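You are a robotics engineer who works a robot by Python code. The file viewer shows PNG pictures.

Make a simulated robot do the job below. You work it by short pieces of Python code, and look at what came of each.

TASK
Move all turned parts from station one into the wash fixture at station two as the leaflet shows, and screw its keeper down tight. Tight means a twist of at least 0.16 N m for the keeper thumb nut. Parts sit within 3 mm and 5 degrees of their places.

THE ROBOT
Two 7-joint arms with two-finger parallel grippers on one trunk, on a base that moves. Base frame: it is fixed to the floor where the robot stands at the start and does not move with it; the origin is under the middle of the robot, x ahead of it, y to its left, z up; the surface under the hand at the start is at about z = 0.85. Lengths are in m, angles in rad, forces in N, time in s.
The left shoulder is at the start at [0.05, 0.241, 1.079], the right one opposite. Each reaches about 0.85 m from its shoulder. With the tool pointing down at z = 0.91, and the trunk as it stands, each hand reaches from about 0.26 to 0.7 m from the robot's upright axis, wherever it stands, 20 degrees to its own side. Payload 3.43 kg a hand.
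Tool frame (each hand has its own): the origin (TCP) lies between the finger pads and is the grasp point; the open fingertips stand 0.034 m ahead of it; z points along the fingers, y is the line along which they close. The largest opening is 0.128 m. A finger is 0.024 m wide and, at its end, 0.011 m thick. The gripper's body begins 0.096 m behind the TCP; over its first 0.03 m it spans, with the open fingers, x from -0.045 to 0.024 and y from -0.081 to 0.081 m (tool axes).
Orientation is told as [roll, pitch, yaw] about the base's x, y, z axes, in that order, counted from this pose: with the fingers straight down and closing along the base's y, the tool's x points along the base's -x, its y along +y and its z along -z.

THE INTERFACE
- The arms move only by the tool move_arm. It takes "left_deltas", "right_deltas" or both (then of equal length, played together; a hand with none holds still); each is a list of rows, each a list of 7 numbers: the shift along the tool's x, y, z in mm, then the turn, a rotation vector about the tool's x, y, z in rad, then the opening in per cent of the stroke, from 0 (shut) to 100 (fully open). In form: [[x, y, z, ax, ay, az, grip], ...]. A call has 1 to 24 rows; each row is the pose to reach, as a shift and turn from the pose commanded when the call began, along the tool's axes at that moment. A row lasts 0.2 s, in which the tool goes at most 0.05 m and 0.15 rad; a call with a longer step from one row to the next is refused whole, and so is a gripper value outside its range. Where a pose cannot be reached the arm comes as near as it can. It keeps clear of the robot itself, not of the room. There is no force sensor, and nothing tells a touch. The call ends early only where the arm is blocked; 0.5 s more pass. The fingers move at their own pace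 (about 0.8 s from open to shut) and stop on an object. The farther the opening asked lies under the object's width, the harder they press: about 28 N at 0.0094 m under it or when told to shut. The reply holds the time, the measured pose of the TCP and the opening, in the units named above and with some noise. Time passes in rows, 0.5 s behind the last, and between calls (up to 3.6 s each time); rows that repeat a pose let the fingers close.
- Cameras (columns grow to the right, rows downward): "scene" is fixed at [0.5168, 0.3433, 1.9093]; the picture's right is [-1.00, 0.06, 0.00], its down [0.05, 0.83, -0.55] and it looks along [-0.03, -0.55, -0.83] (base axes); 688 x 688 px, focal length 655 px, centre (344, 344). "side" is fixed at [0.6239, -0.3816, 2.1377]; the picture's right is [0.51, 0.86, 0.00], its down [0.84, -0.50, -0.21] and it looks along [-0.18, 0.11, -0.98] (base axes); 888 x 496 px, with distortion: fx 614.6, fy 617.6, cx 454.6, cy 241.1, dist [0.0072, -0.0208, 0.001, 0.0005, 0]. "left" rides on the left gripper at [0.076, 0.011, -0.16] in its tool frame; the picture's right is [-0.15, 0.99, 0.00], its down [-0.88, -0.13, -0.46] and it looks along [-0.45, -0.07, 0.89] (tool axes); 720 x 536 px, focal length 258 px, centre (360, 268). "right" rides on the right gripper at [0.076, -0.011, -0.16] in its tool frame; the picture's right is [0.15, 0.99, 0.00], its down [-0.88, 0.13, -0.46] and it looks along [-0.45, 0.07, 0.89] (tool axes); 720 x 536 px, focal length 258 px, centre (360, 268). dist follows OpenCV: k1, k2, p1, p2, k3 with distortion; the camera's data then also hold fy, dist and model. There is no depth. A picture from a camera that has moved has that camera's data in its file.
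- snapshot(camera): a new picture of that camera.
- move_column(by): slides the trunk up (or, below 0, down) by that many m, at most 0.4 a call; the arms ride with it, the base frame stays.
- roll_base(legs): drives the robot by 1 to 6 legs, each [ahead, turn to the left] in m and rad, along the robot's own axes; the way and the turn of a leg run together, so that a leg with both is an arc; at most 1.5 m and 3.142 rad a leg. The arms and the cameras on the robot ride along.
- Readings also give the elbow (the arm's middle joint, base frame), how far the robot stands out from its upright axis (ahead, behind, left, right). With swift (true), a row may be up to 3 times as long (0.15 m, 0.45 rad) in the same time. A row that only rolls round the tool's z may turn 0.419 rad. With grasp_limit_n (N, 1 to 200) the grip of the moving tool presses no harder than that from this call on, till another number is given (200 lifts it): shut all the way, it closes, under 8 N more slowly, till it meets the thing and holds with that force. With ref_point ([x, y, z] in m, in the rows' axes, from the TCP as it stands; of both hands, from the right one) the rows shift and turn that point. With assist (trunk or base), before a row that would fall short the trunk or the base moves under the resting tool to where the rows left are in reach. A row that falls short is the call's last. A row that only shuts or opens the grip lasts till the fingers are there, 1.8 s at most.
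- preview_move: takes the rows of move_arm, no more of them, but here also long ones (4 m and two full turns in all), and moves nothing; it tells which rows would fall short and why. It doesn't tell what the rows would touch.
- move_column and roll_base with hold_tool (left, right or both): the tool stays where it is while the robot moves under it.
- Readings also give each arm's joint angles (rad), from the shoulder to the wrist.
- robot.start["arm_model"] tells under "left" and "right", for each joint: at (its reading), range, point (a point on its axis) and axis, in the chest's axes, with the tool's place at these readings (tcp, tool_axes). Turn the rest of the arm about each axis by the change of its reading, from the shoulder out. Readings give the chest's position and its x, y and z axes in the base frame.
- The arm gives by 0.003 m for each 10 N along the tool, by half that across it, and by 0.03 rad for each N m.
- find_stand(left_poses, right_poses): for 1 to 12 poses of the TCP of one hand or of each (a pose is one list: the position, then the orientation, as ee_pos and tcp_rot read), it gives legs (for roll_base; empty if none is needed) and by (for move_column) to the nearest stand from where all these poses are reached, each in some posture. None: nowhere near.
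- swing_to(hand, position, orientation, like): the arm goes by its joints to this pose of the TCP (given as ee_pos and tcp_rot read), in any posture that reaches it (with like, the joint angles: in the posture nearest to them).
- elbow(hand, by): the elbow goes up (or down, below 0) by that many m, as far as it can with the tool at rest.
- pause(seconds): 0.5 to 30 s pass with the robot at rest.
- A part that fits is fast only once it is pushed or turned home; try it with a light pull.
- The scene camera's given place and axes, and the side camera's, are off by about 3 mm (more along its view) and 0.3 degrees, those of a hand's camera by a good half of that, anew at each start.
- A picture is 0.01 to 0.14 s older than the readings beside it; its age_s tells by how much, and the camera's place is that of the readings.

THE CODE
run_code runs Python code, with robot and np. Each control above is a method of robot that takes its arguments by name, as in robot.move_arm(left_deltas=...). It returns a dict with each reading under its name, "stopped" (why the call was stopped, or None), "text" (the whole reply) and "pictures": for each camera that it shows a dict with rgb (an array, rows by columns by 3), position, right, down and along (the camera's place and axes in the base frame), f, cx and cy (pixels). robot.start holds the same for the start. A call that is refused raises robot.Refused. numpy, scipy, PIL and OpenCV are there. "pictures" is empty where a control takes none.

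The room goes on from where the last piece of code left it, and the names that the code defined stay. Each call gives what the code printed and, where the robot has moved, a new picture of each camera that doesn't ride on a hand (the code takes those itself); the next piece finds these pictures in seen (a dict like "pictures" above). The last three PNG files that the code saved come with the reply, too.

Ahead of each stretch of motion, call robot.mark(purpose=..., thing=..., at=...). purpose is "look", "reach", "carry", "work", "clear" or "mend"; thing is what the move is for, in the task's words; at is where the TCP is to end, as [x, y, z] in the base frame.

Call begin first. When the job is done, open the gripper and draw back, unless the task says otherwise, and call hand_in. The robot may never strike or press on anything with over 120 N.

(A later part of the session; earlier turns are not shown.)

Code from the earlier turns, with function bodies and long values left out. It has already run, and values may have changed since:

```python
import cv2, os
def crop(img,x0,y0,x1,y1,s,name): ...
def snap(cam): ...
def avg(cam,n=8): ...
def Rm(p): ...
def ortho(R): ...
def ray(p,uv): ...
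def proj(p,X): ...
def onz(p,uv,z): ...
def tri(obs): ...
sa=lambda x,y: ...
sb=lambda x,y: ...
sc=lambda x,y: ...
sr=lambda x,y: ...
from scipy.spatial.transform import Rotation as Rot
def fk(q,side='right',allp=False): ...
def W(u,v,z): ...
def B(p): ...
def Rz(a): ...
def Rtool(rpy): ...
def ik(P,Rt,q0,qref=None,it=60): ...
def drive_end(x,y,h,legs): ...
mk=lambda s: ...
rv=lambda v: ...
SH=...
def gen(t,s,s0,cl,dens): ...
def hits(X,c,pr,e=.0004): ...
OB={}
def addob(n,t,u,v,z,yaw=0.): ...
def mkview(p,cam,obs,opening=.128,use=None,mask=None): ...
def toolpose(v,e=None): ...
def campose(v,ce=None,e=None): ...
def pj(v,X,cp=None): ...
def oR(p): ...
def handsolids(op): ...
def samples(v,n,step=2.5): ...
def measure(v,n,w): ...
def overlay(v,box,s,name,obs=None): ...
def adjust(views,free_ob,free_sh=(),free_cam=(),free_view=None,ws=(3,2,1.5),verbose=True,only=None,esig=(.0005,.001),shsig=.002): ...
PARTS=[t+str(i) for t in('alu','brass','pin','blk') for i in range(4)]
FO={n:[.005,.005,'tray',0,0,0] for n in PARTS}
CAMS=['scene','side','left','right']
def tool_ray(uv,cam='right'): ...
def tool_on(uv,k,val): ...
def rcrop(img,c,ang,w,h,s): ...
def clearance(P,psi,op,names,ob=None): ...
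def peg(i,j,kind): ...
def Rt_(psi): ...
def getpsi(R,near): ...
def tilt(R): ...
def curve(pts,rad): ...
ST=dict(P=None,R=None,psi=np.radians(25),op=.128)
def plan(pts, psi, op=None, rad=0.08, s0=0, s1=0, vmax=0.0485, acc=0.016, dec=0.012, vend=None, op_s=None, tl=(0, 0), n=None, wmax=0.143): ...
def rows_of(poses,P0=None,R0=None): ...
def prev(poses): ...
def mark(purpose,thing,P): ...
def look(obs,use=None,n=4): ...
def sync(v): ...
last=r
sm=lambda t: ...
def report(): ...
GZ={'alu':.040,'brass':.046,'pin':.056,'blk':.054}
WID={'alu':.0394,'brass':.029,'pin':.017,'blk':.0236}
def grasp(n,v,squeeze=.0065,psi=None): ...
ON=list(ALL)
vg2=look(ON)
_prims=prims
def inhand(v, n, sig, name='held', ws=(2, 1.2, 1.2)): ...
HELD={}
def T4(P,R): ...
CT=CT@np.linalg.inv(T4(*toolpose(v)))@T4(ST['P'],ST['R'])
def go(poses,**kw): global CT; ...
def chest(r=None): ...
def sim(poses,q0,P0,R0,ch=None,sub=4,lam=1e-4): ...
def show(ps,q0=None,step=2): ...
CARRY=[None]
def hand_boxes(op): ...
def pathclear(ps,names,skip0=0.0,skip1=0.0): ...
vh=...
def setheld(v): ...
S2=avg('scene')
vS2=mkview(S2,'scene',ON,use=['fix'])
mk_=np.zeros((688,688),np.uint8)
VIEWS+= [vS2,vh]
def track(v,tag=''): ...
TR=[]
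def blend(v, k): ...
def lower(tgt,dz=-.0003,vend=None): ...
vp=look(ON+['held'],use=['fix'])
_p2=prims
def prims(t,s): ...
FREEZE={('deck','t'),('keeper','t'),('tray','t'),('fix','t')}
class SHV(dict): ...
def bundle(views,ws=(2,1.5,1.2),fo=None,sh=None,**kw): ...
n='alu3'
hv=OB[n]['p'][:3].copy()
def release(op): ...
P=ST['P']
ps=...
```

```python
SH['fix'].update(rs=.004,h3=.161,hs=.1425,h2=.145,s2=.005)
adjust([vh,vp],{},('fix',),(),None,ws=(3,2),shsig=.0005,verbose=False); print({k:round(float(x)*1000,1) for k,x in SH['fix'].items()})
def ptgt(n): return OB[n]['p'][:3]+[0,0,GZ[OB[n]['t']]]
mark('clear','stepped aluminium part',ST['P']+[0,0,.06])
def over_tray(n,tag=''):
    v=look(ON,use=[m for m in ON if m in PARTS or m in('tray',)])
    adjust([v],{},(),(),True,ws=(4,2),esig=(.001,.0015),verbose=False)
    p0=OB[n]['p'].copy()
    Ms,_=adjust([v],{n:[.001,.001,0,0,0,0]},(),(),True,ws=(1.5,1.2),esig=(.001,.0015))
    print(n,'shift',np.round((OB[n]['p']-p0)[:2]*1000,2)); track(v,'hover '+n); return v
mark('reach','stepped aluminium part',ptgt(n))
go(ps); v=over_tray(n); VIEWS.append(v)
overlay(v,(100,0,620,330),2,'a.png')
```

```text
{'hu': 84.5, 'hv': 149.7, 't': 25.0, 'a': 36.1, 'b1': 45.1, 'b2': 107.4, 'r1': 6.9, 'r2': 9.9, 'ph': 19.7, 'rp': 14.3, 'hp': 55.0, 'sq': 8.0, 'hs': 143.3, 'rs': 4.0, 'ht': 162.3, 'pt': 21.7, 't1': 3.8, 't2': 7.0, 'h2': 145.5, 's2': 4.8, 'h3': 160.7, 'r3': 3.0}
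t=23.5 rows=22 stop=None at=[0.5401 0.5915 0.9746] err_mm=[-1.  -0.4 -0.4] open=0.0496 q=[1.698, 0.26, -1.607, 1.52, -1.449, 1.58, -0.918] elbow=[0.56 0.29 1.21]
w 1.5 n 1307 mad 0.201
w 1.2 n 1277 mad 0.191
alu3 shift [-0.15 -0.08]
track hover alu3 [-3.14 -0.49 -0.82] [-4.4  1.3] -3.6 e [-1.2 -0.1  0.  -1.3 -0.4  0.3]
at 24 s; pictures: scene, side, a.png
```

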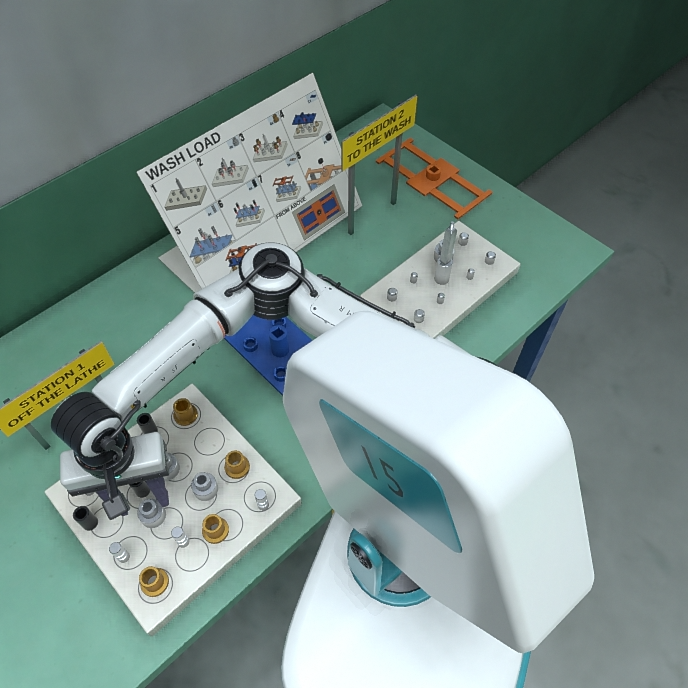

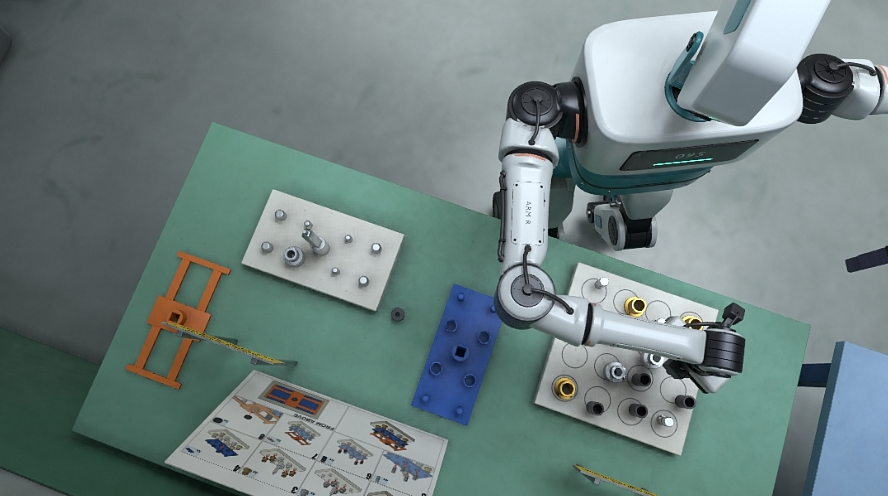

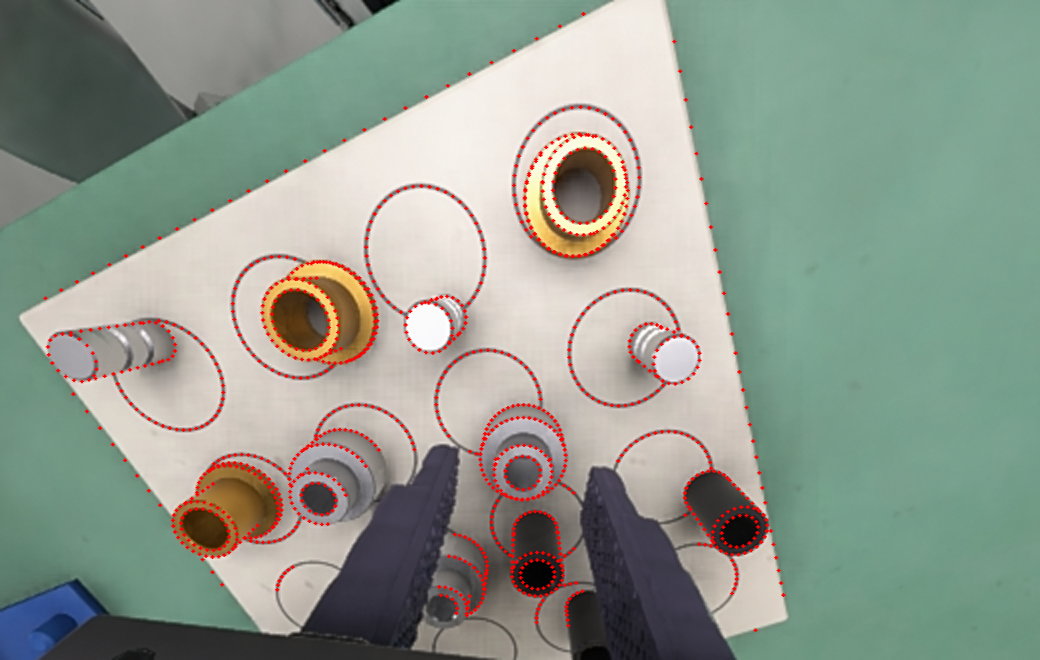

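```python
def grasp(n,v,squeeze=.0065,k=.75):
    blend(v,k); t=OB[n]['t']; P=OB[n]['p'][:3]+[0,0,GZ[t]]
    mid=P.copy(); mid[2]=ST['P'][2]-.35*(ST['P'][2]-P[2])
    ps=plan([mid,P],ST['psi'],rad=.015,dec=.009)
    print('clear',pathclear(ps,[m for m in ON if m in PARTS and m!=n]))
    ps.append((ps[-1][0],ps[-1][1],WID[t]-squeeze,ps[-1][3]))
    r=go(ps); assert abs(r['right_opening']-WID[t])<.002, 'width'
    g=look(ON,use=[m for m in ON if (m in PARTS or m=='tray') and m!=n])
    adjust([g],{},(),(),True,ws=(4,2,1.2),esig=(.001,.0015),verbose=False); track(g,'grasp '+n)
    OB['held']=dict(t=t,p=OB[n]['p'].copy()); inhand(g,n,[.002,.002,0,0,0,0],ws=(2.5,1.5,1.2))
    ON.remove(n); CARRY[0]=({'alu':.02,'brass':.021,'pin':.009,'blk':.012}[t],GZ[t]); return g
def recenter(k=.7):
    # move the tracked command toward the mean of the last tracking errors
    global CT
    d=np.mean([x[2] for x in TR[-4:]],0)/1000; t=np.mean([x[3] for x in TR[-4:]],0)/1000; y=np.mean([x[4] for x in TR[-4:]])/1000
    CT[:3,3]+=d; CT[:3,:3]=rv([t[0],t[1],y])@CT[:3,:3]
CT[:3,3]+=[-.0012,-.0004,0]; CT[:3,:3]=rv([-.0022,.0018,-.0005])@CT[:3,:3]
g=grasp('alu3',v); VIEWS.append(g); blend(g,.7)
tgt=peg(-1,-1,1); hov=tgt+[0,0,GZ['alu']+.034]; P=ST['P']; zc=1.005
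ps=plan([[P[0],P[1],zc],[.57,.22,zc+.005],[.462,-.06,zc],[.465,-.15,zc-.005],[hov[0],hov[1],zc-.02],hov],np.radians(-112),rad=[(.03,.08),.15,.05,(.04,.025),(.025,.018)],s0=.06,s1=.07)
print(pathclear(ps,[m for m in ON if m!='tray'],skip0=.05)); show(ps,step=3); pr=prev(ps)
def over_fix(tgt,use=('fix',),zs=.0003):
    setheld_dummy=None
    v=look(ON+['held'],use=list(use)); setheld(v)
    adjust([v],{},(),(),True,ws=(5,3,2),esig=(.001,.0015),verbose=False); setheld(v)
    adjust([v],{},(),(),True,ws=(1.5,1.2),esig=(.001,.0015)); track(v,'hover fix')
    setheld(v); inhand(v,'held',[.001,.001,zs,0,0,0]); print('part - place',np.round((OB['held']['p'][:3]-tgt)*1000,2))
    return v
if 'every row' in pr['text'] and pathclear(ps,[m for m in ON if m!='tray'],skip0=.05)[0]>.007:
    mark('carry','stepped aluminium part',tgt+[0,0,.04]); go(ps)
    vh=over_fix(tgt,('fix','alu0f')); overlay(vh,(150,0,570,330),2.5,'a.png',obs=['fix','held','alu0f'])
```

```text
clear (np.float64(0.0242), 'blk2', array([0.541, 0.592, 0.928]))
t=25.1 rows=5 stop=None at=[0.5423 0.59   0.9229] err_mm=[ 1.3 -1.7  1.4] open=0.0397 q=[1.614, 0.267, -1.656, 1.524, -1.522, 1.496, -0.925] elbow=[0.56 0.29 1.18]
track grasp alu3 [-0.74 -0.71  0.25] [-0.   3.2] -3.2 e [-0.5 -1.3 -1.3 -1.9 -0.9 -0.3]
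in hand mm [ 0.76  0.69 40.87] axis [ 0.004  -0.0004 -1.    ] n 105 mad 0.32 sd [0.09, 0.09]
(np.float64(0.0123), 'fix', array([ 0.512, -0.156,  0.954]))
1 [0.542 0.591 0.934] [ 1.63  0.26 -1.64  1.52 -1.51  1.51 -0.92] 0.0 [0.56 0.29 1.19]
4 [0.546 0.531 1.005] [ 1.75  0.45 -1.57  1.7  -1.4   1.63 -0.86] 0.0 [0.56 0.23 1.22]
7 [0.557 0.391 1.008] [ 1.78  0.91 -1.57  2.04 -1.37  1.66 -0.69] 0.0 [0.54 0.09 1.21]
10 [0.557 0.25  1.009] [ 1.83  1.4  -1.56  2.21 -1.38  1.75 -0.7 ] 0.0 [ 0.45 -0.02  1.19]
13 [0.528 0.112 1.008] [ 1.86  1.87 -1.52  2.25 -1.42  1.89 -0.83] 0.0 [ 0.32 -0.08  1.15]
16 [ 0.478 -0.02   1.006] [ 1.87  2.24 -1.43  2.12 -1.53  1.99 -1.05] 0.0 [ 0.21 -0.08  1.12]
19 [ 0.479 -0.15   0.996] [ 1.83  2.26 -1.41  1.69 -1.7   1.94 -1.35] 0.0 [ 0.21 -0.08  1.13]
22 [ 0.512 -0.156  0.954] [ 1.85  2.19 -1.57  1.6  -1.73  1.81 -1.35] 0.0 [ 0.23 -0.09  1.12]
preview 22 every row is in reach
t=29.9 rows=22 stop=None at=[ 0.514  -0.1578  0.9533] err_mm=[ 2.2 -2.1 -1.1] open=0.0396 q=[1.497, 2.192, -1.491, 1.595, -1.531, 1.585, -1.346] elbow=[ 0.22 -0.09  1.18]
w 1.5 n 456 mad 0.247
w 1.2 n 436 mad 0.234
track hover fix [ 0.33 -0.84 -1.8 ] [-3.6 -1.2] -1.1 e [-0.2 -0.2 -1.7  2.2 -1.  -1.3]
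in hand mm [ 0.71  0.94 40.81] axis [ 0.004  -0.0004 -1.    ] n 95 mad 0.39 sd [0.1, 0.15, 0.28]
part - place [ 3.7  -0.25 31.13]
at 30 s; pictures: scene, side, a.png
```

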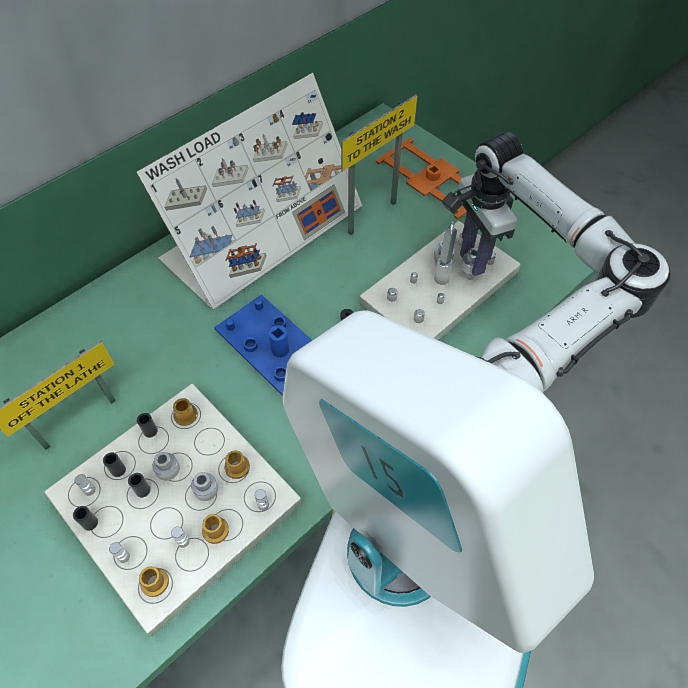

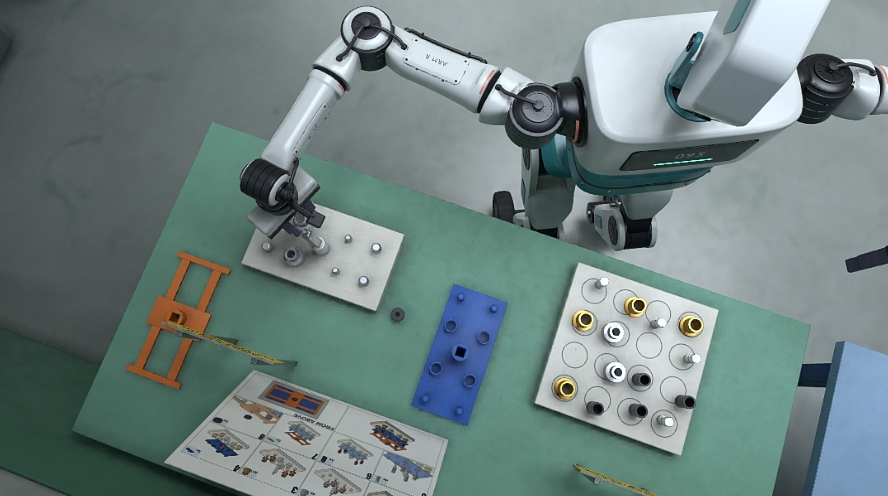

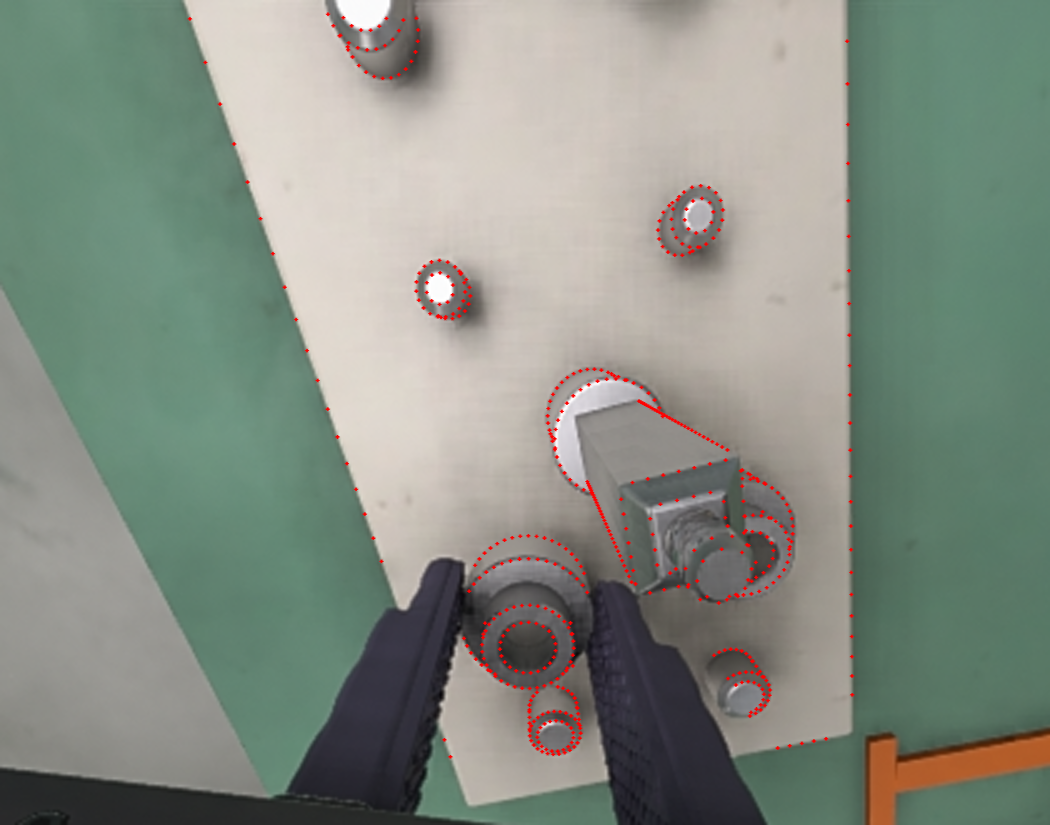

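```python
def freeze_view(v,name,src):
    OB[name]=dict(t=OB[src]['t'],p=OB[src]['p'].copy()); v['obs']=[name if m==src else m for m in v['obs']]
def seat(tgt,v,newname,k=.6,tol=.003):
    blend(v,k); ps=lower(tgt); r=go(ps)
    s=look(ON+['held'],use=v['use']); setheld(s)
    adjust([s],{},(),(),True,ws=(4,2,1.2),esig=(.001,.0015),verbose=False); track(s,'seated')
    setheld(s); inhand(s,'held',[.001,.001,.001,0,0,0]); d=OB['held']['p'][:3]-tgt; print('seated: part - place',np.round(d*1000,2))
    assert r['stopped'] is None and abs(d[2])<tol and np.linalg.norm(d[:2])<.002,'not seated'
    OB[newname]=dict(t=OB['held']['t'],p=np.r_[tgt,0,0,0]); ON.append(newname); CARRY[0]=None
    return s
def side_pts(tgt,zc):
    # way points from the middle of the bench to above a place on the fixture
    f=OB['fix']['p']; du=tgt[0]-f[0]; dv=tgt[1]-f[1]
    if dv>0: return [[.585 if du>0 else .565,.22,zc+.005],[tgt[0],tgt[1],zc]],[.15,(.07,.03)]
    us=f[0]+np.sign(du)*.087
    if du>0: return [[.615,.22,zc+.005],[us,tgt[1]+.025,zc],[tgt[0],tgt[1],zc-.012]],[.15,(.07,.028),(.028,.02)]
    return [[.57,.22,zc+.005],[us,-.06,zc],[us+.003,tgt[1]+.008,zc-.004],[tgt[0],tgt[1],zc-.015]],[.15,.05,(.04,.025),(.025,.018)]
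def run(ps,names,what,skip0=.05,skip1=0,minc=.007):
    c=pathclear(ps,names,skip0=skip0,skip1=skip1); pr=robot.preview_move(right_deltas=rows_of(ps)); print(what,'rows',len(ps),'clear',c,pr['text'])
    assert 'every row' in pr['text'] and c[0]>minc and len(ps)<=24,what
    return lambda:go(ps)
NAME={'alu':'stepped aluminium part','brass':'flanged brass bush','pin':'grooved pin','blk':'black sleeve'}
OPEN={'alu':.050,'brass':.041,'pin':.029,'blk':.035}
def fetch(n,psi,frm,zc=1.005,op_rel=None,vmax=.0485):
    t=OB[n]['t']; hv=OB[n]['p'][:3].copy(); hv[2]=.978; blend(SV,.3); P=ST['P']
    pts,rad=side_pts(frm,zc); pts=pts[::-1]; rad=[r[::-1] if hasattr(r,'__len__') else r for r in rad[::-1]]
    pts[0]=[P[0],P[1],pts[0][2]]
    op_rel=op_rel or OPEN[t]
    rel=release(op_rel); op0=ST['op']; ST['op']=op_rel
    mv=plan(pts+[[hv[0],hv[1],max(zc,1.012)],hv],np.radians(psi),op=OPEN[t],op_s=.15,rad=rad+[(.08,.03)],s0=.07,s1=.02,vmax=vmax); ST['op']=op0
    f=run(rel+mv,[m for m in ON if m!='tray'],'fetch',skip0=.065)
    mark('reach',NAME[t],ptgt(n)); f(); return over_tray(n)
def carry(n,tgt,psi,g,zc=1.005,hh=.034,use=('fix',),minc=.007):
    t=OB[n]['t']; blend(g,.3); P=ST['P']; pts,rad=side_pts(tgt,zc)
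    hov=tgt-Rt_(np.radians(psi))@HELD['p']+[0,0,hh]; pts[-1][:2]=hov[:2]
    ps=plan([[P[0],P[1],max(zc,P[2]+.085)]]+pts+[hov],np.radians(psi),rad=[(.03,.08)]+rad,s0=.06,s1=.07 if tgt[1]<OB['fix']['p'][1] else .05)
    f=run(ps,[m for m in ON if m!='tray'],'carry',minc=minc)
    mark('carry',NAME[t],tgt+[0,0,GZ[t]]); f(); return over_fix(tgt,use)
SV=seat(tgt,vh,'alu3f'); freeze_view(vh,'h2','held'); VIEWS.append(vh)
v=fetch('alu1',-105,tgt); VIEWS.append(v)
g=grasp('alu1',v)
tgt=peg(-1,1,1); vh=carry('alu1',tgt,-205,g)
overlay(vh,(150,0,570,330),2.5,'a.png',obs=['fix','held','alu0f','alu3f'])
```

```text
t=30.9 rows=4 stop=None at=[ 0.5101 -0.1577  0.9232] err_mm=[-0.5 -1.7  2.3] open=0.0396 q=[1.552, 2.196, -1.607, 1.595, -1.557, 1.52, -1.351] elbow=[ 0.22 -0.09  1.17]
track seated [ 0.07 -0.69  0.79] [2.9 0.3] -1.1 e [ 0.7  0.8 -1.   2.4  0.9 -0.1]
in hand mm [ 0.75  0.9  40.82] axis [ 0.004  -0.0004 -1.    ] n 101 mad 0.35 sd [0.11, 0.23, 0.56]
seated: part - place [-0.21  0.14  1.57]
fetch rows 21 clear (np.float64(0.0244), 'alu1', array([0.591, 0.529, 0.978])) every row is in reach
t=36.2 rows=21 stop=None at=[0.5922 0.5271 0.9774] err_mm=[ 0.8 -1.6 -0.6] open=0.0499 q=[1.573, 0.463, -1.435, 1.583, -1.569, 1.709, 0.25] elbow=[0.57 0.23 1.17]
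w 1.5 n 1329 mad 0.195
w 1.2 n 1274 mad 0.166
alu1 shift [-0.22  0.37]
track hover alu1 [-0.87 -0.39 -0.35] [2.3 0.2] -1.4 e [-0.5  0.2 -1.4  1.  -0.1  0.3]
clear (np.float64(0.0214), 'alu2', array([0.591, 0.529, 0.922]))
t=38.0 rows=5 stop=None at=[0.5922 0.5286 0.9227] err_mm=[ 1.  -0.4  1.2] open=0.0396 q=[1.484, 0.466, -1.485, 1.585, -1.648, 1.618, 0.243] elbow=[0.57 0.23 1.15]
track grasp alu1 [-0.82  0.52 -0.32] [4.2 1.1] -0.9 e [-1.3  0.7 -1.   2.1  0.2  0.3]
in hand mm [-1.    0.46 39.94] axis [ 0.0022 -0.0016 -1.    ] n 92 mad 0.46 sd [0.11, 0.13]
carry rows 19 clear (np.float64(0.0122), 'fix', array([ 0.513, -0.066,  0.954])) every row is in reach
t=42.2 rows=19 stop=None at=[ 0.5125 -0.0662  0.9552] err_mm=[-0.7 -0.7  0.8] open=0.0396 q=[1.496, 2.218, -1.48, 1.918, -1.518, 1.583, 0.572] elbow=[ 0.21 -0.09  1.18]
w 1.5 n 490 mad 0.212
w 1.2 n 476 mad 0.205
track hover fix [-0.6   0.53 -0.13] [ 1.2 -2.6] 2.8 e [ 0.9  0.5 -0.5  0.1 -1.9  0.7]
in hand mm [-0.82  0.82 39.89] axis [ 0.0022 -0.0016 -1.    ] n 103 mad 0.33 sd [0.14, 0.09, 0.27]
part - place [-0.08 -0.01 34.75]
at 42 s; pictures: scene, side, a.png
```

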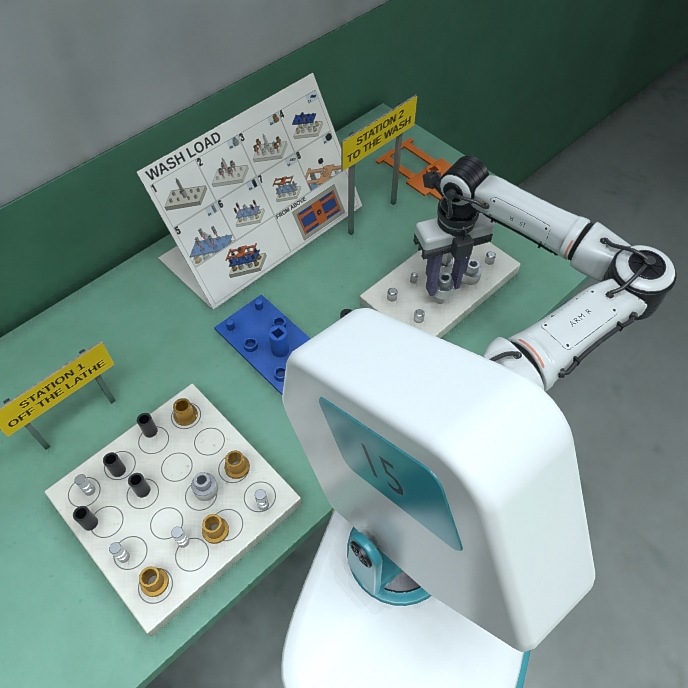

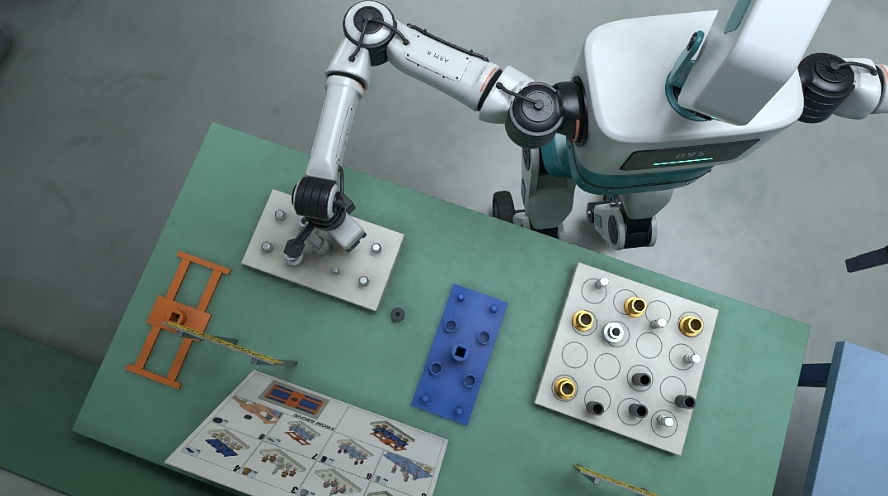

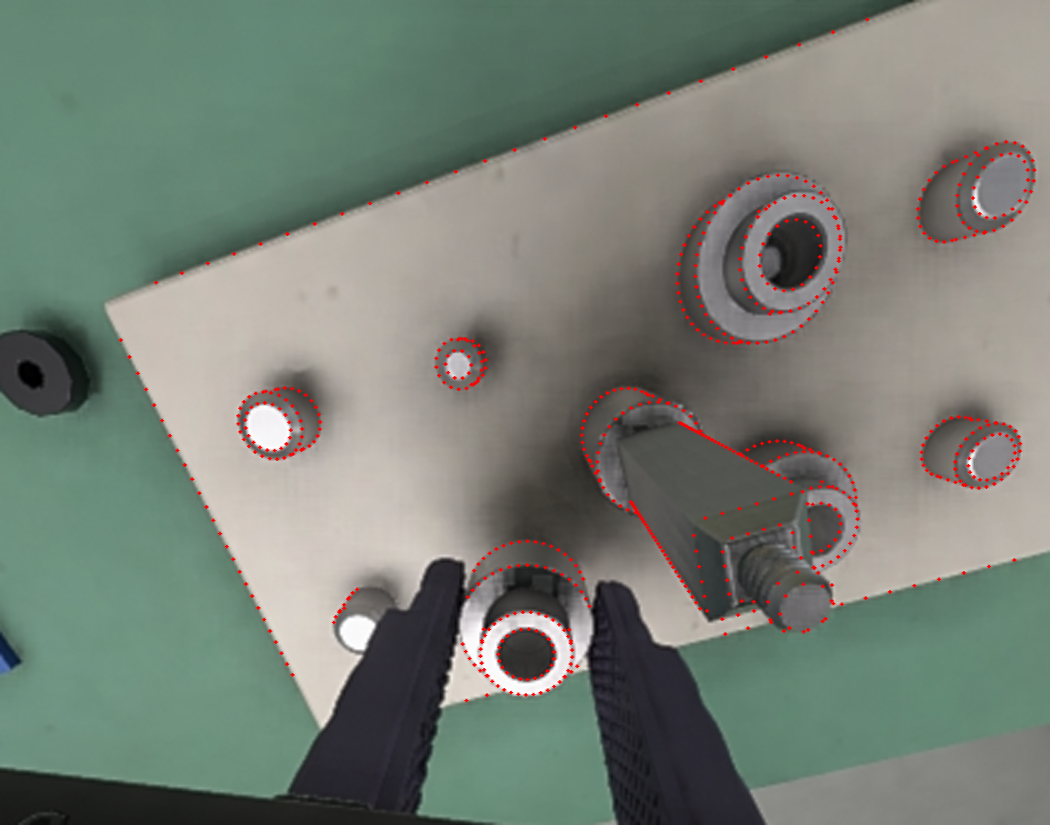

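```python
def lower(tgt,dz=-.001):
    R=Rt_(ST['psi']); P=tgt-R@HELD['p']+[0,0,dz]
    mid=P.copy(); mid[2]=ST['P'][2]-.3*(ST['P'][2]-P[2])
    return plan([mid,P],ST['psi'],rad=.006,acc=.008,dec=.004,vmax=.011)
def pickpsi(n,want,cap=.014):
    t=OB[n]['t']; best=None
    for a in np.arange(-235,50,5):
        c=clearance(ptgt(n),np.radians(a),OPEN[t],[m for m in ON if m in PARTS and m!=n])[0]
        s=min(c,cap)*1000-abs(a-want)*.03
        if best is None or s>best[0]: best=(s,a,c)
    print(n,'psi',best[1],'clear',round(best[2],4)); return float(best[1])
SV=seat(tgt,vh,'alu1f'); freeze_view(vh,'h3','held'); VIEWS.append(vh)
v=fetch('alu2',pickpsi('alu2',-160),tgt); VIEWS.append(v)
g=grasp('alu2',v)
tgt=peg(1,1,1); vh=carry('alu2',tgt,-282,g)
overlay(vh,(150,0,570,330),2.5,'a.png',obs=['fix','held','alu0f','alu3f','alu1f'])
```

```text
t=43.6 rows=5 stop=None at=[ 0.5131 -0.0665  0.9221] err_mm=[-0.1 -1.3  2.8] open=0.0396 q=[1.492, 2.21, -1.578, 1.915, -1.552, 1.489, 0.574] elbow=[ 0.21 -0.09  1.18]
track seated [0.45 0.52 2.69] [-0.4 -3.7] 2.9 e [ 0.6  0.5 -0.5 -0.2 -0.7 -0.2]
in hand mm [-0.59  0.82 39.52] axis [ 0.0022 -0.0016 -1.    ] n 109 mad 0.25 sd [0.22, 0.1, 0.52]
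seated: part - place [1.05 0.03 2.13]
alu2 psi -120 clear 0.0139
fetch rows 18 clear (np.float64(0.0244), 'alu2', array([0.519, 0.504, 0.978])) every row is in reach
t=48.3 rows=18 stop=None at=[0.5203 0.5032 0.9793] err_mm=[ 1.5 -0.4  1.3] open=0.0507 q=[1.581, 0.532, -1.438, 1.887, -1.515, 1.7, 0.745] elbow=[0.57 0.21 1.18]
w 1.5 n 1371 mad 0.194
w 1.2 n 1328 mad 0.171
alu2 shift [-0.02  0.45]
track hover alu2 [-0.6   0.71  1.12] [0.6 2.3] 4.2 e [-0.9 -1.1 -1.1  0.6 -0.   0.9]
clear (np.float64(0.0137), 'brass2', array([0.519, 0.504, 0.922]))
t=50.1 rows=5 stop=None at=[0.5207 0.5022 0.9214] err_mm=[ 1.9 -1.9 -0.1] open=0.0398 q=[1.48, 0.545, -1.508, 1.908, -1.642, 1.604, 0.745] elbow=[0.57 0.21 1.15]
track grasp alu2 [-0.92  0.73 -0.88] [ 8.2 -2.4] 3.6 e [-0.7  0.8 -1.3  0.4 -1.3 -0.7]
in hand mm [-0.35  0.39 38.28] axis [ 0.0088 -0.0003 -1.    ] n 102 mad 0.38 sd [0.1, 0.1]
Traceback (most recent call last):
  File "code28", line 16, in <module>
    tgt=peg(1,1,1); vh=carry('alu2',tgt,-282,g)
                       ~~~~~^^^^^^^^^^^^^^^^^^^
  File "code27", line 38, in carry
    f=run(ps,[m for m in ON if m!='tray'],'carry',minc=minc)
  File "code27", line 20, in run
    c=pathclear(ps,names,skip0=skip0,skip1=skip1); pr=robot.preview_move(right_deltas=rows_of(ps)); print(what,'rows',len(ps),'clear',c,pr['text'])
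                                                      ~~~~~~~~~~~~~~~~~~^^^^^^^^^^^^^^^^^^^^^^^^^^
Refused: the rows must be a list of 1 to 24 entries
at 50 s; pictures: scene, side
```

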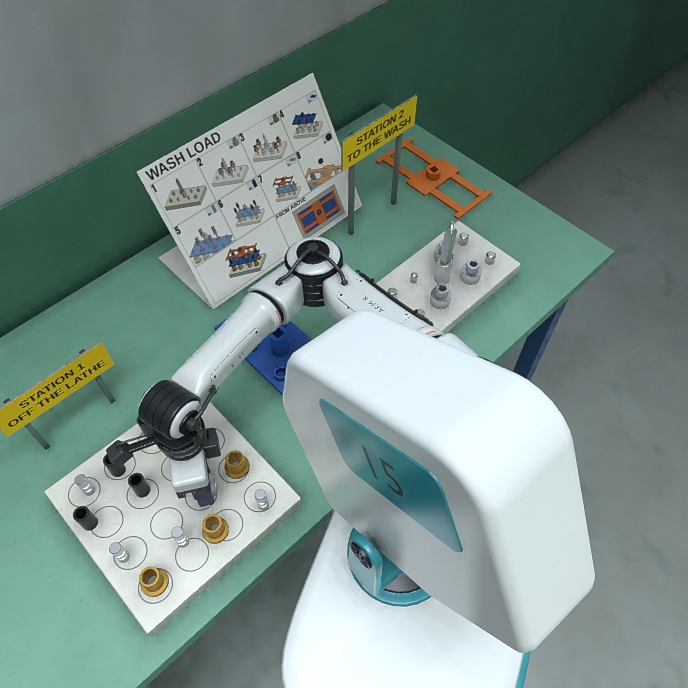

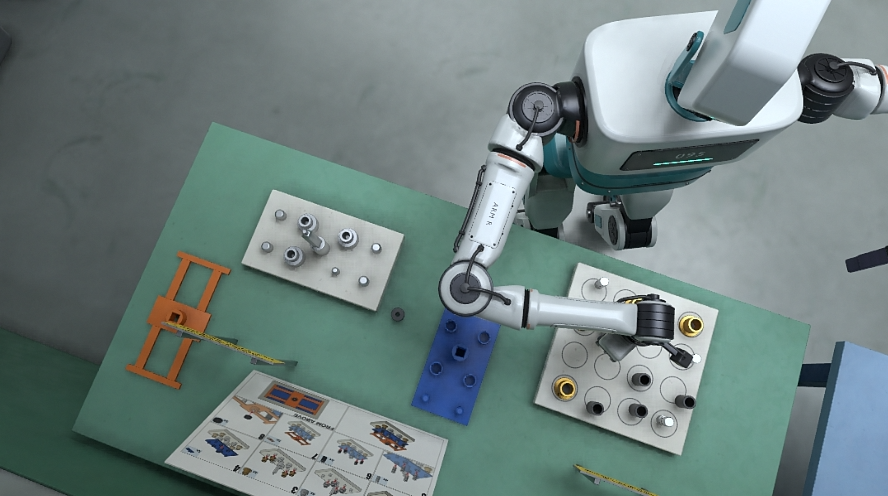

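```python
def run(ps,names,what,skip0=.05,skip1=0,minc=.007):
    rows=np.array(rows_of(ps)); Rs=[ST['R']]+[p[1] for p in ps]; Ps=[ST['P']]+[p[0] for p in ps]
    w=max(Rot.from_matrix(a.T@b).magnitude() for a,b in zip(Rs,Rs[1:])); d=max(np.linalg.norm(a-b) for a,b in zip(Ps,Ps[1:]))
    kw=dict(swift=True) if (w>.149 or d>.0498) else {}
    c=pathclear(ps,names,skip0=skip0,skip1=skip1); assert len(ps)<=24,('rows',len(ps))
    pr=robot.preview_move(right_deltas=rows_of(ps)); print(what,'rows',len(ps),kw,'clear',c,pr['text'])
    assert 'every row' in pr['text'] and c[0]>minc,what
    return lambda:go(ps,**kw)
_plan=plan
def plan(pts,psi,maxrows=23,**kw):
    ps=_plan(pts,psi,**kw); k=1
    while len(ps)>maxrows and k<1.6:
        k+=.05; kw2=dict(kw); kw2['wmax']=kw.get('wmax',.143)*k; kw2['vmax']=kw.get('vmax',.0485)*(1+(k-1)*.6); ps=_plan(pts,psi,**kw2)
    return ps
tgt=peg(1,1,1); vh=carry('alu2',tgt,-278,g)
for n in('alu0f','alu3f','alu1f'):
    p0=OB[n]['p'].copy(); v2=dict(vh); v2['use']=[n]; adjust([v2],{n:[.001,.001,.003,0,0,0]},ws=(2,1.2),verbose=False); print(n,np.round((OB[n]['p']-p0)[:3]*1000,2)); OB[n]['p']=p0
overlay(vh,(150,0,570,330),2.5,'a.png',obs=['fix','held','alu0f','alu3f','alu1f'])
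```

```text
carry rows 23 {'swift': True} clear (np.float64(0.0106), 'fix', array([ 0.585, -0.066,  0.953])) every row is in reach
t=55.3 rows=23 stop=None at=[ 0.5855 -0.067   0.9546] err_mm=[ 0.9 -0.8  1.9] open=0.0398 q=[1.581, 1.976, -1.503, 1.689, -1.569, 1.651, 1.861] elbow=[ 0.29 -0.09  1.17]
w 1.5 n 299 mad 0.239
w 1.2 n 292 mad 0.221
track hover fix [ 1.67  0.52 -0.86] [-2.1  1. ] 0.2 e [ 1.4  1.  -0.3 -0.5  1.3 -1.1]
in hand mm [-0.16  0.65 38.21] axis [ 0.0088 -0.0003 -1.    ] n 106 mad 0.36 sd [0.08, 0.15, 0.28]
part - place [ 1.01 -0.02 34.84]
alu0f [ 0.6  -0.6   0.49]
alu3f [-0.4   0.1   0.27]
alu1f [0.88 0.19 1.4 ]
at 55 s; pictures: scene, side, a.png
```

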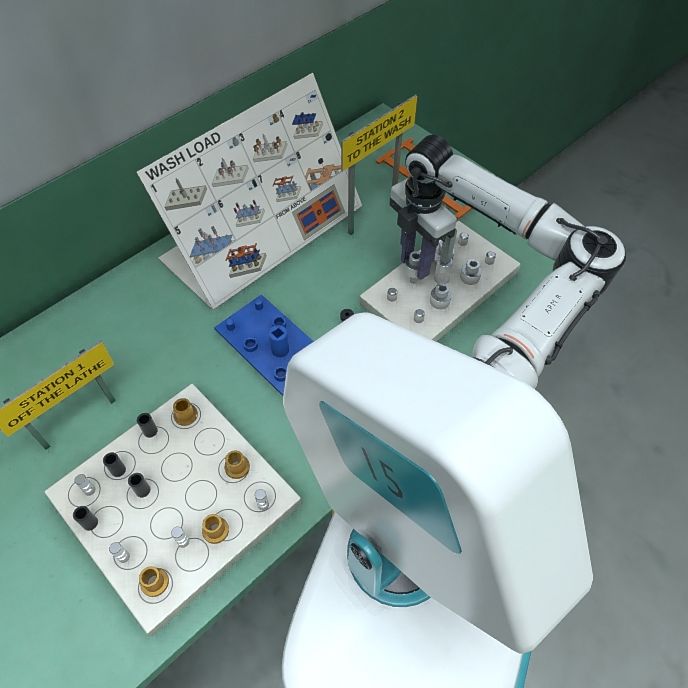

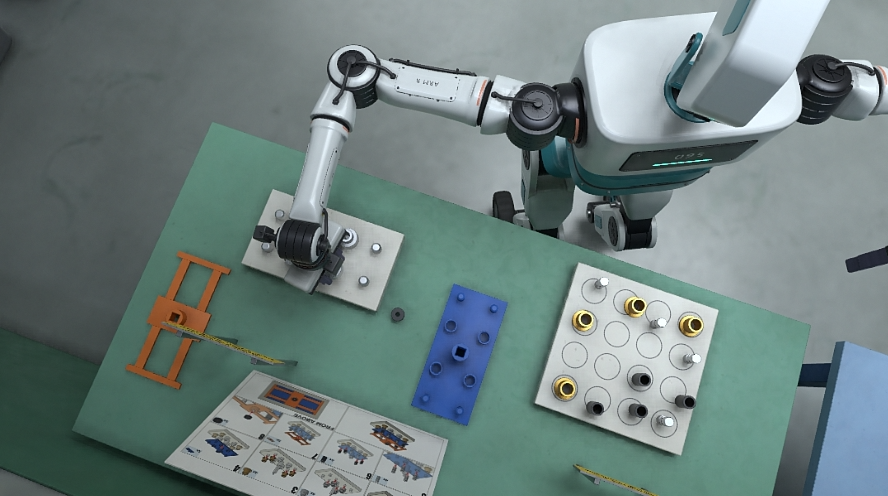

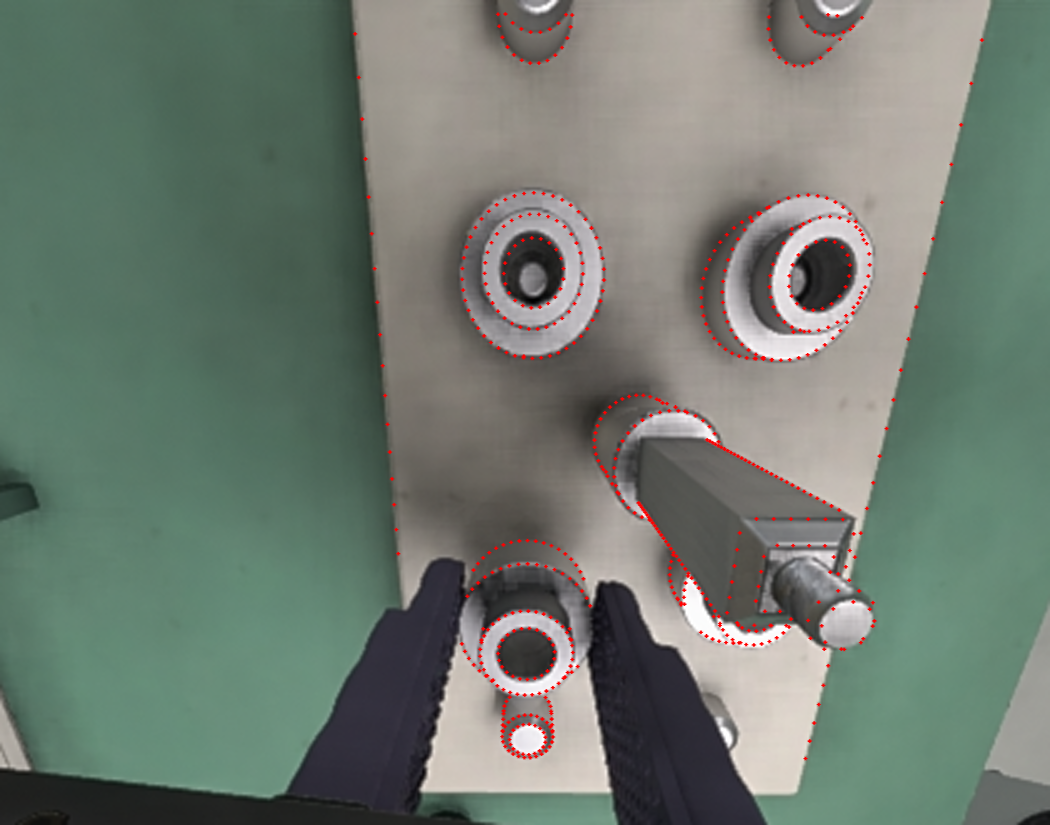

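```python
SV=seat(tgt,vh,'alu2f',tol=.0035); freeze_view(vh,'h4','held'); VIEWS.append(vh)
v=fetch('brass1',pickpsi('brass1',-130),tgt,op_rel=.050); VIEWS.append(v)
bundle(VIEWS,ws=(1.5,1.2)); report(); print(OB['tray']['p'],OB['fix']['p'],OB['deck']['p'])
for q in VIEWS[3:]: print(q['cam'],np.round(q['e']*1000,1),end='; ')
for n,(i,j) in dict(alu0f=(1,-1),alu3f=(-1,-1),alu1f=(-1,1),alu2f=(1,1)).items(): OB[n]['p'][:3]=peg(i,j,1)
track(v,'again'); TR.pop()
overlay(v,(100,0,620,330),2,'a.png')
```

```text
t=56.6 rows=5 stop=None at=[ 0.5835 -0.0679  0.9201] err_mm=[-1.4 -1.9  2.5] open=0.0398 q=[1.553, 1.983, -1.592, 1.689, -1.567, 1.531, 1.854] elbow=[ 0.28 -0.09  1.17]
track seated [1.07 0.31 3.15] [-2.3 -1.9] 0.8 e [ 1.6 -0.9  0.3 -1.4  0.4 -1.4]
in hand mm [-0.33  0.65 37.99] axis [ 0.0088 -0.0003 -1.    ] n 102 mad 0.29 sd [0.08, 0.26, 0.56]
seated: part - place [0.21 0.18 2.88]
brass1 psi -130 clear 0.0338
fetch rows 24 {} clear (np.float64(0.0275), 'brass1', array([0.514, 0.442, 0.978])) every row is in reach
t=62.1 rows=24 stop=None at=[0.5135 0.4427 0.977 ] err_mm=[-0.5  0.3 -1. ] open=0.0412 q=[1.581, 0.733, -1.419, 2.079, -1.485, 1.702, 0.918] elbow=[0.56 0.15 1.17]
w 1.5 n 1070 mad 0.168
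w 1.2 n 1038 mad 0.159
brass1 shift [-0.1  -0.13]
track hover brass1 [-1.37  1.72 -0.82] [4.5 2.1] -0.7 e [-0.5  0.9  0.1 -0.4  0.4 -1.1]
w 1.5 n 20638 mad 0.178
w 1.2 n 20199 mad 0.168
tray {'hu': 148.9, 'hv': 149.4, 't': 25.0, 'p': 68.0, 'r': 25.3, 'ou': -0.3, 'ov': -0.3}
alu {'r1': 19.7, 'h1': 24.3, 'r2': 12.5, 'h2': 41.6, 'rb': 7.7}
brass {'r1': 20.5, 'h1': 5.5, 'r2': 14.5, 'h2': 35.8, 'rb': 10.9}
blk {'r': 12.1, 'h': 44.9, 'rb': 8.2}
pin {'r': 8.5, 'h': 49.7}
fix {'hu': 84.6, 'hv': 149.7, 't': 25.0, 'a': 36.1, 'b1': 45.1, 'b2': 107.4, 'r1': 6.9, 'r2': 9.9, 'ph': 19.7, 'rp': 14.3, 'hp': 54.8, 'sq': 8.0, 'hs': 143.2, 'rs': 3.9, 'ht': 162.2, 'pt': 21.6, 't1': 3.8, 't2': 7.0, 'h2': 145.7, 's2': 4.9, 'h3': 160.5, 'r3': 3.0}
deck {'hu': 60.1, 'hv': 129.7, 't': 4.0, 'a': 36.1, 'b1': 45.0, 'b2': 107.1, 'rc': 12.9, 'rci': 9.3, 'hc': 19.2, 'rg': 7.7, 'hg': 22.6, 'rh': 16.8, 'hh': 64.4, 'sq': 8.2, 'gt': 4.8, 'gz': 28.6}
keeper {'hu': 60.1, 'hv': 130.0, 't': 4.0, 'cv': 30.0, 'a0': 26.8, 'a1': 45.2, 'e': 11.9, 'rh': 16.7, 'hh': 24.5, 'sq': 8.2}
nut {'r': 13.4, 'h': 15.1, 'rb': 3.6}
scene [ 0.39  0.37 -0.88 -3.6   0.05  0.42]
side [-0.2   2.74 -0.99  2.46 -0.9  -2.34]
left [-0.13 -0.3  -0.25 -0.39  3.06  1.28]
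right [-1.85  0.57  2.44 -0.89  3.81 -0.99]
[ 0.551   0.5493  0.8806  0.      0.     -0.0048] [ 0.5477 -0.1107  0.8794  0.      0.     -0.0041] [0.6552 0.2286 0.8514 0.     0.     1.5662]
right [-0.3  0.9 -0.2  1.1 -0.  -0.6]; left [ 0.3  0.   0.1  0.1  0.1 -0. ]; right [-0.4 -0.8  0.3 -1.3  0.6 -0.3]; left [-0.2  0.  -0.  -0.4 -0.1  0. ]; right [-0.   1.2  0.1 -0.  -0.4  0.9]; right [ 0.5  0.2 -0.5  0.9 -1.1 -0.8]; scene [0. 0. 0. 0. 0. 0.]; right [-0.9 -0.2  1.  -0.1 -0.7  1. ]; right [ 0.9  0.5  1.1  0.4 -0.6 -0.2]; right [-0.7  0.3  0.5 -1.4 -0.3  0.2]; right [-0.  -1.  -0.8 -1.2  0.4 -0.4]; right [-0.1 -0.1 -1.3  1.4 -1.2 -0.6]; right [ 0.4  0.2 -0.8  0.6  0.5  0.4]; right [ 0.6  0.1 -0.1 -0.1 -1.1  0.7]; right [-0.1 -1.1 -0.4  0.2  0.7  1. ]; right [ 0.6  0.9  0.  -0.3  1.4 -0.7]; right [ 0.1  0.7  0.6 -0.4  0.6 -0.8]; track again [-0.68  1.48 -0.27] [4.5 2.3] -0.5 e [ 0.1  0.7  0.6 -0.4  0.6 -0.8]
at 62 s; pictures: scene, side, a.png
```

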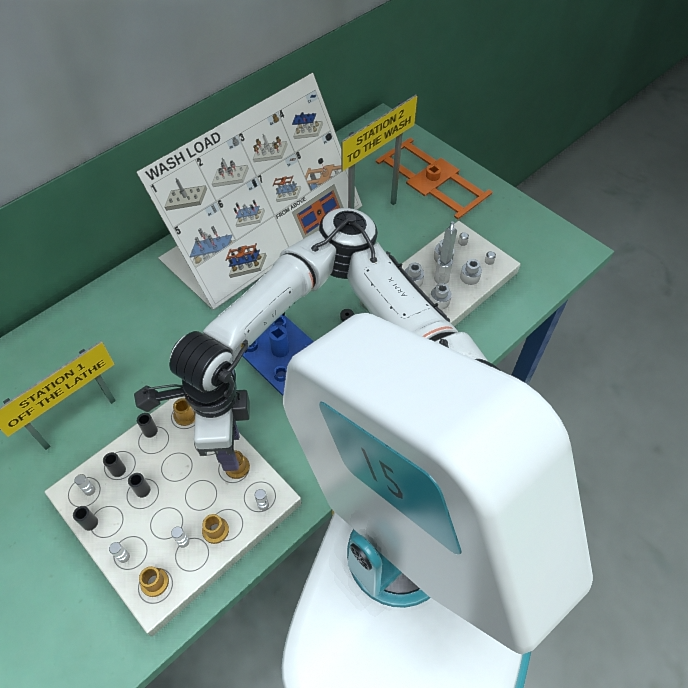

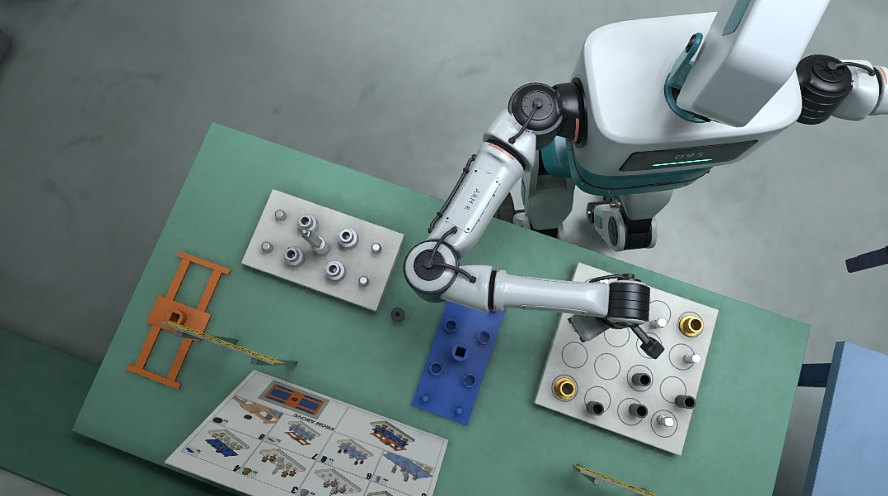

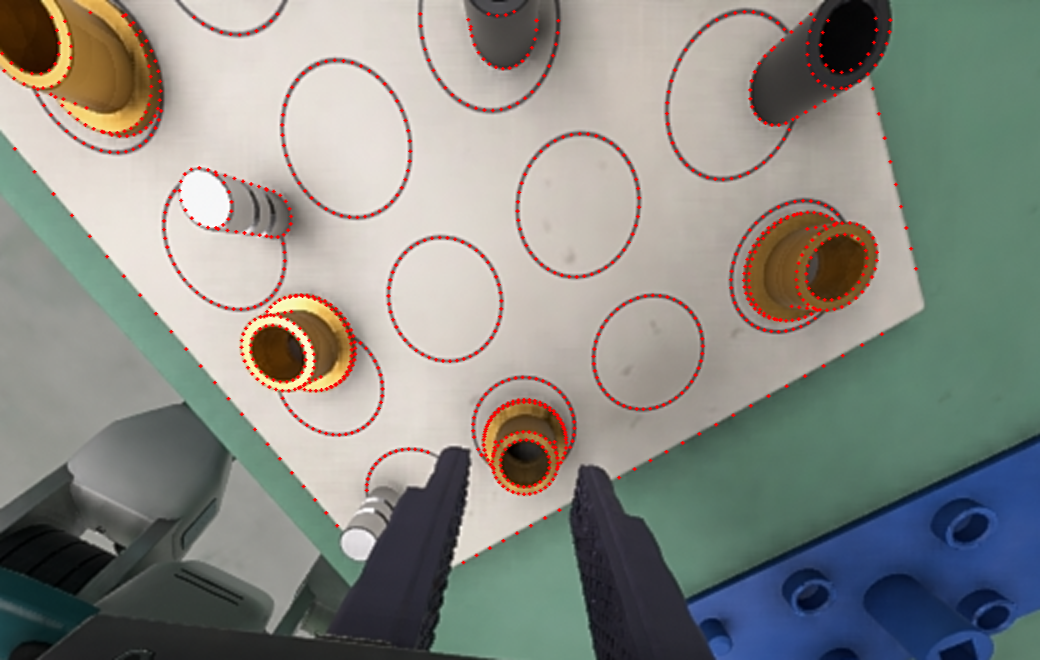

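```python
SH['fix'].update(a=.036,b1=.045,b2=.107); SH['deck'].update(a=.036,b1=.045,b2=.107)
FREEZE|={(t,k) for t in('fix','deck') for k in('a','b1','b2')}
fv=[q for q in VIEWS if 'fix' in q['use']]
adjust(fv,{'fix':[.002,.002,.002,0,0,.01]},(),(),True,ws=(1.5,1.2),esig=(.0007,.001),only=['fix']); print(OB['fix']['p'])
for n,(i,j) in dict(alu0f=(1,-1),alu3f=(-1,-1),alu1f=(-1,1),alu2f=(1,1)).items(): OB[n]['p'][:3]=peg(i,j,1)
def lower(tgt,dz=0.):
    R=Rt_(ST['psi']); P=tgt-R@HELD['p']+[0,0,dz]
    mid=P.copy(); mid[2]=ST['P'][2]-.3*(ST['P'][2]-P[2])
    return plan([mid,P],ST['psi'],rad=.006,acc=.008,dec=.004,vmax=.011)
AF=['alu0f','alu1f','alu2f','alu3f']
g=grasp('brass1',v)
tgt=peg(1,-1,2); vh=carry('brass1',tgt,-165,g)
overlay(vh,(0,0,720,330),1.8,'a.png',obs=['fix','held']+AF)
```

```text
w 1.5 n 3320 mad 0.226
w 1.2 n 3226 mad 0.213
[ 0.5477 -0.1108  0.8794  0.      0.     -0.0042]
clear (np.float64(0.0338), 'pin3', array([0.514, 0.442, 0.927]))
t=64.0 rows=5 stop=None at=[0.5148 0.4405 0.9249] err_mm=[ 0.8 -1.8 -1.7] open=0.0294 q=[1.506, 0.747, -1.51, 2.096, -1.606, 1.613, 0.911] elbow=[0.56 0.14 1.15]
track grasp brass1 [-0.38  0.06 -1.15] [ 2.1 -0.9] -0.3 e [-0.1 -0.4 -1.5  0.9  0.4 -0.4]
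in hand mm [ 0.58  0.36 45.06] axis [ 0.0007  0.0029 -1.    ] n 85 mad 0.22 sd [0.1, 0.1]
carry rows 20 {} clear (np.float64(0.0114), 'fix', array([ 0.583, -0.218,  0.959])) every row is in reach
t=68.5 rows=20 stop=None at=[ 0.5842 -0.2211  0.9581] err_mm=[ 1.7 -3.4 -0.4] open=0.0294 q=[1.595, 1.88, -1.494, 1.047, -1.628, 1.656, -0.665] elbow=[ 0.32 -0.09  1.17]
w 1.5 n 333 mad 0.272
w 1.2 n 331 mad 0.273
track hover fix [ 0.69 -2.06 -2.77] [3.2 3.8] 5.5 e [ 0.8 -0.2 -0.5  0.6  1.3 -0.8]
in hand mm [ 0.54  0.3  45.12] axis [ 0.0007  0.0029 -1.    ] n 83 mad 0.28 sd [0.14, 0.12, 0.27]
part - place [ 0.64 -1.88 31.9 ]
at 68 s; pictures: scene, side, a.png
```

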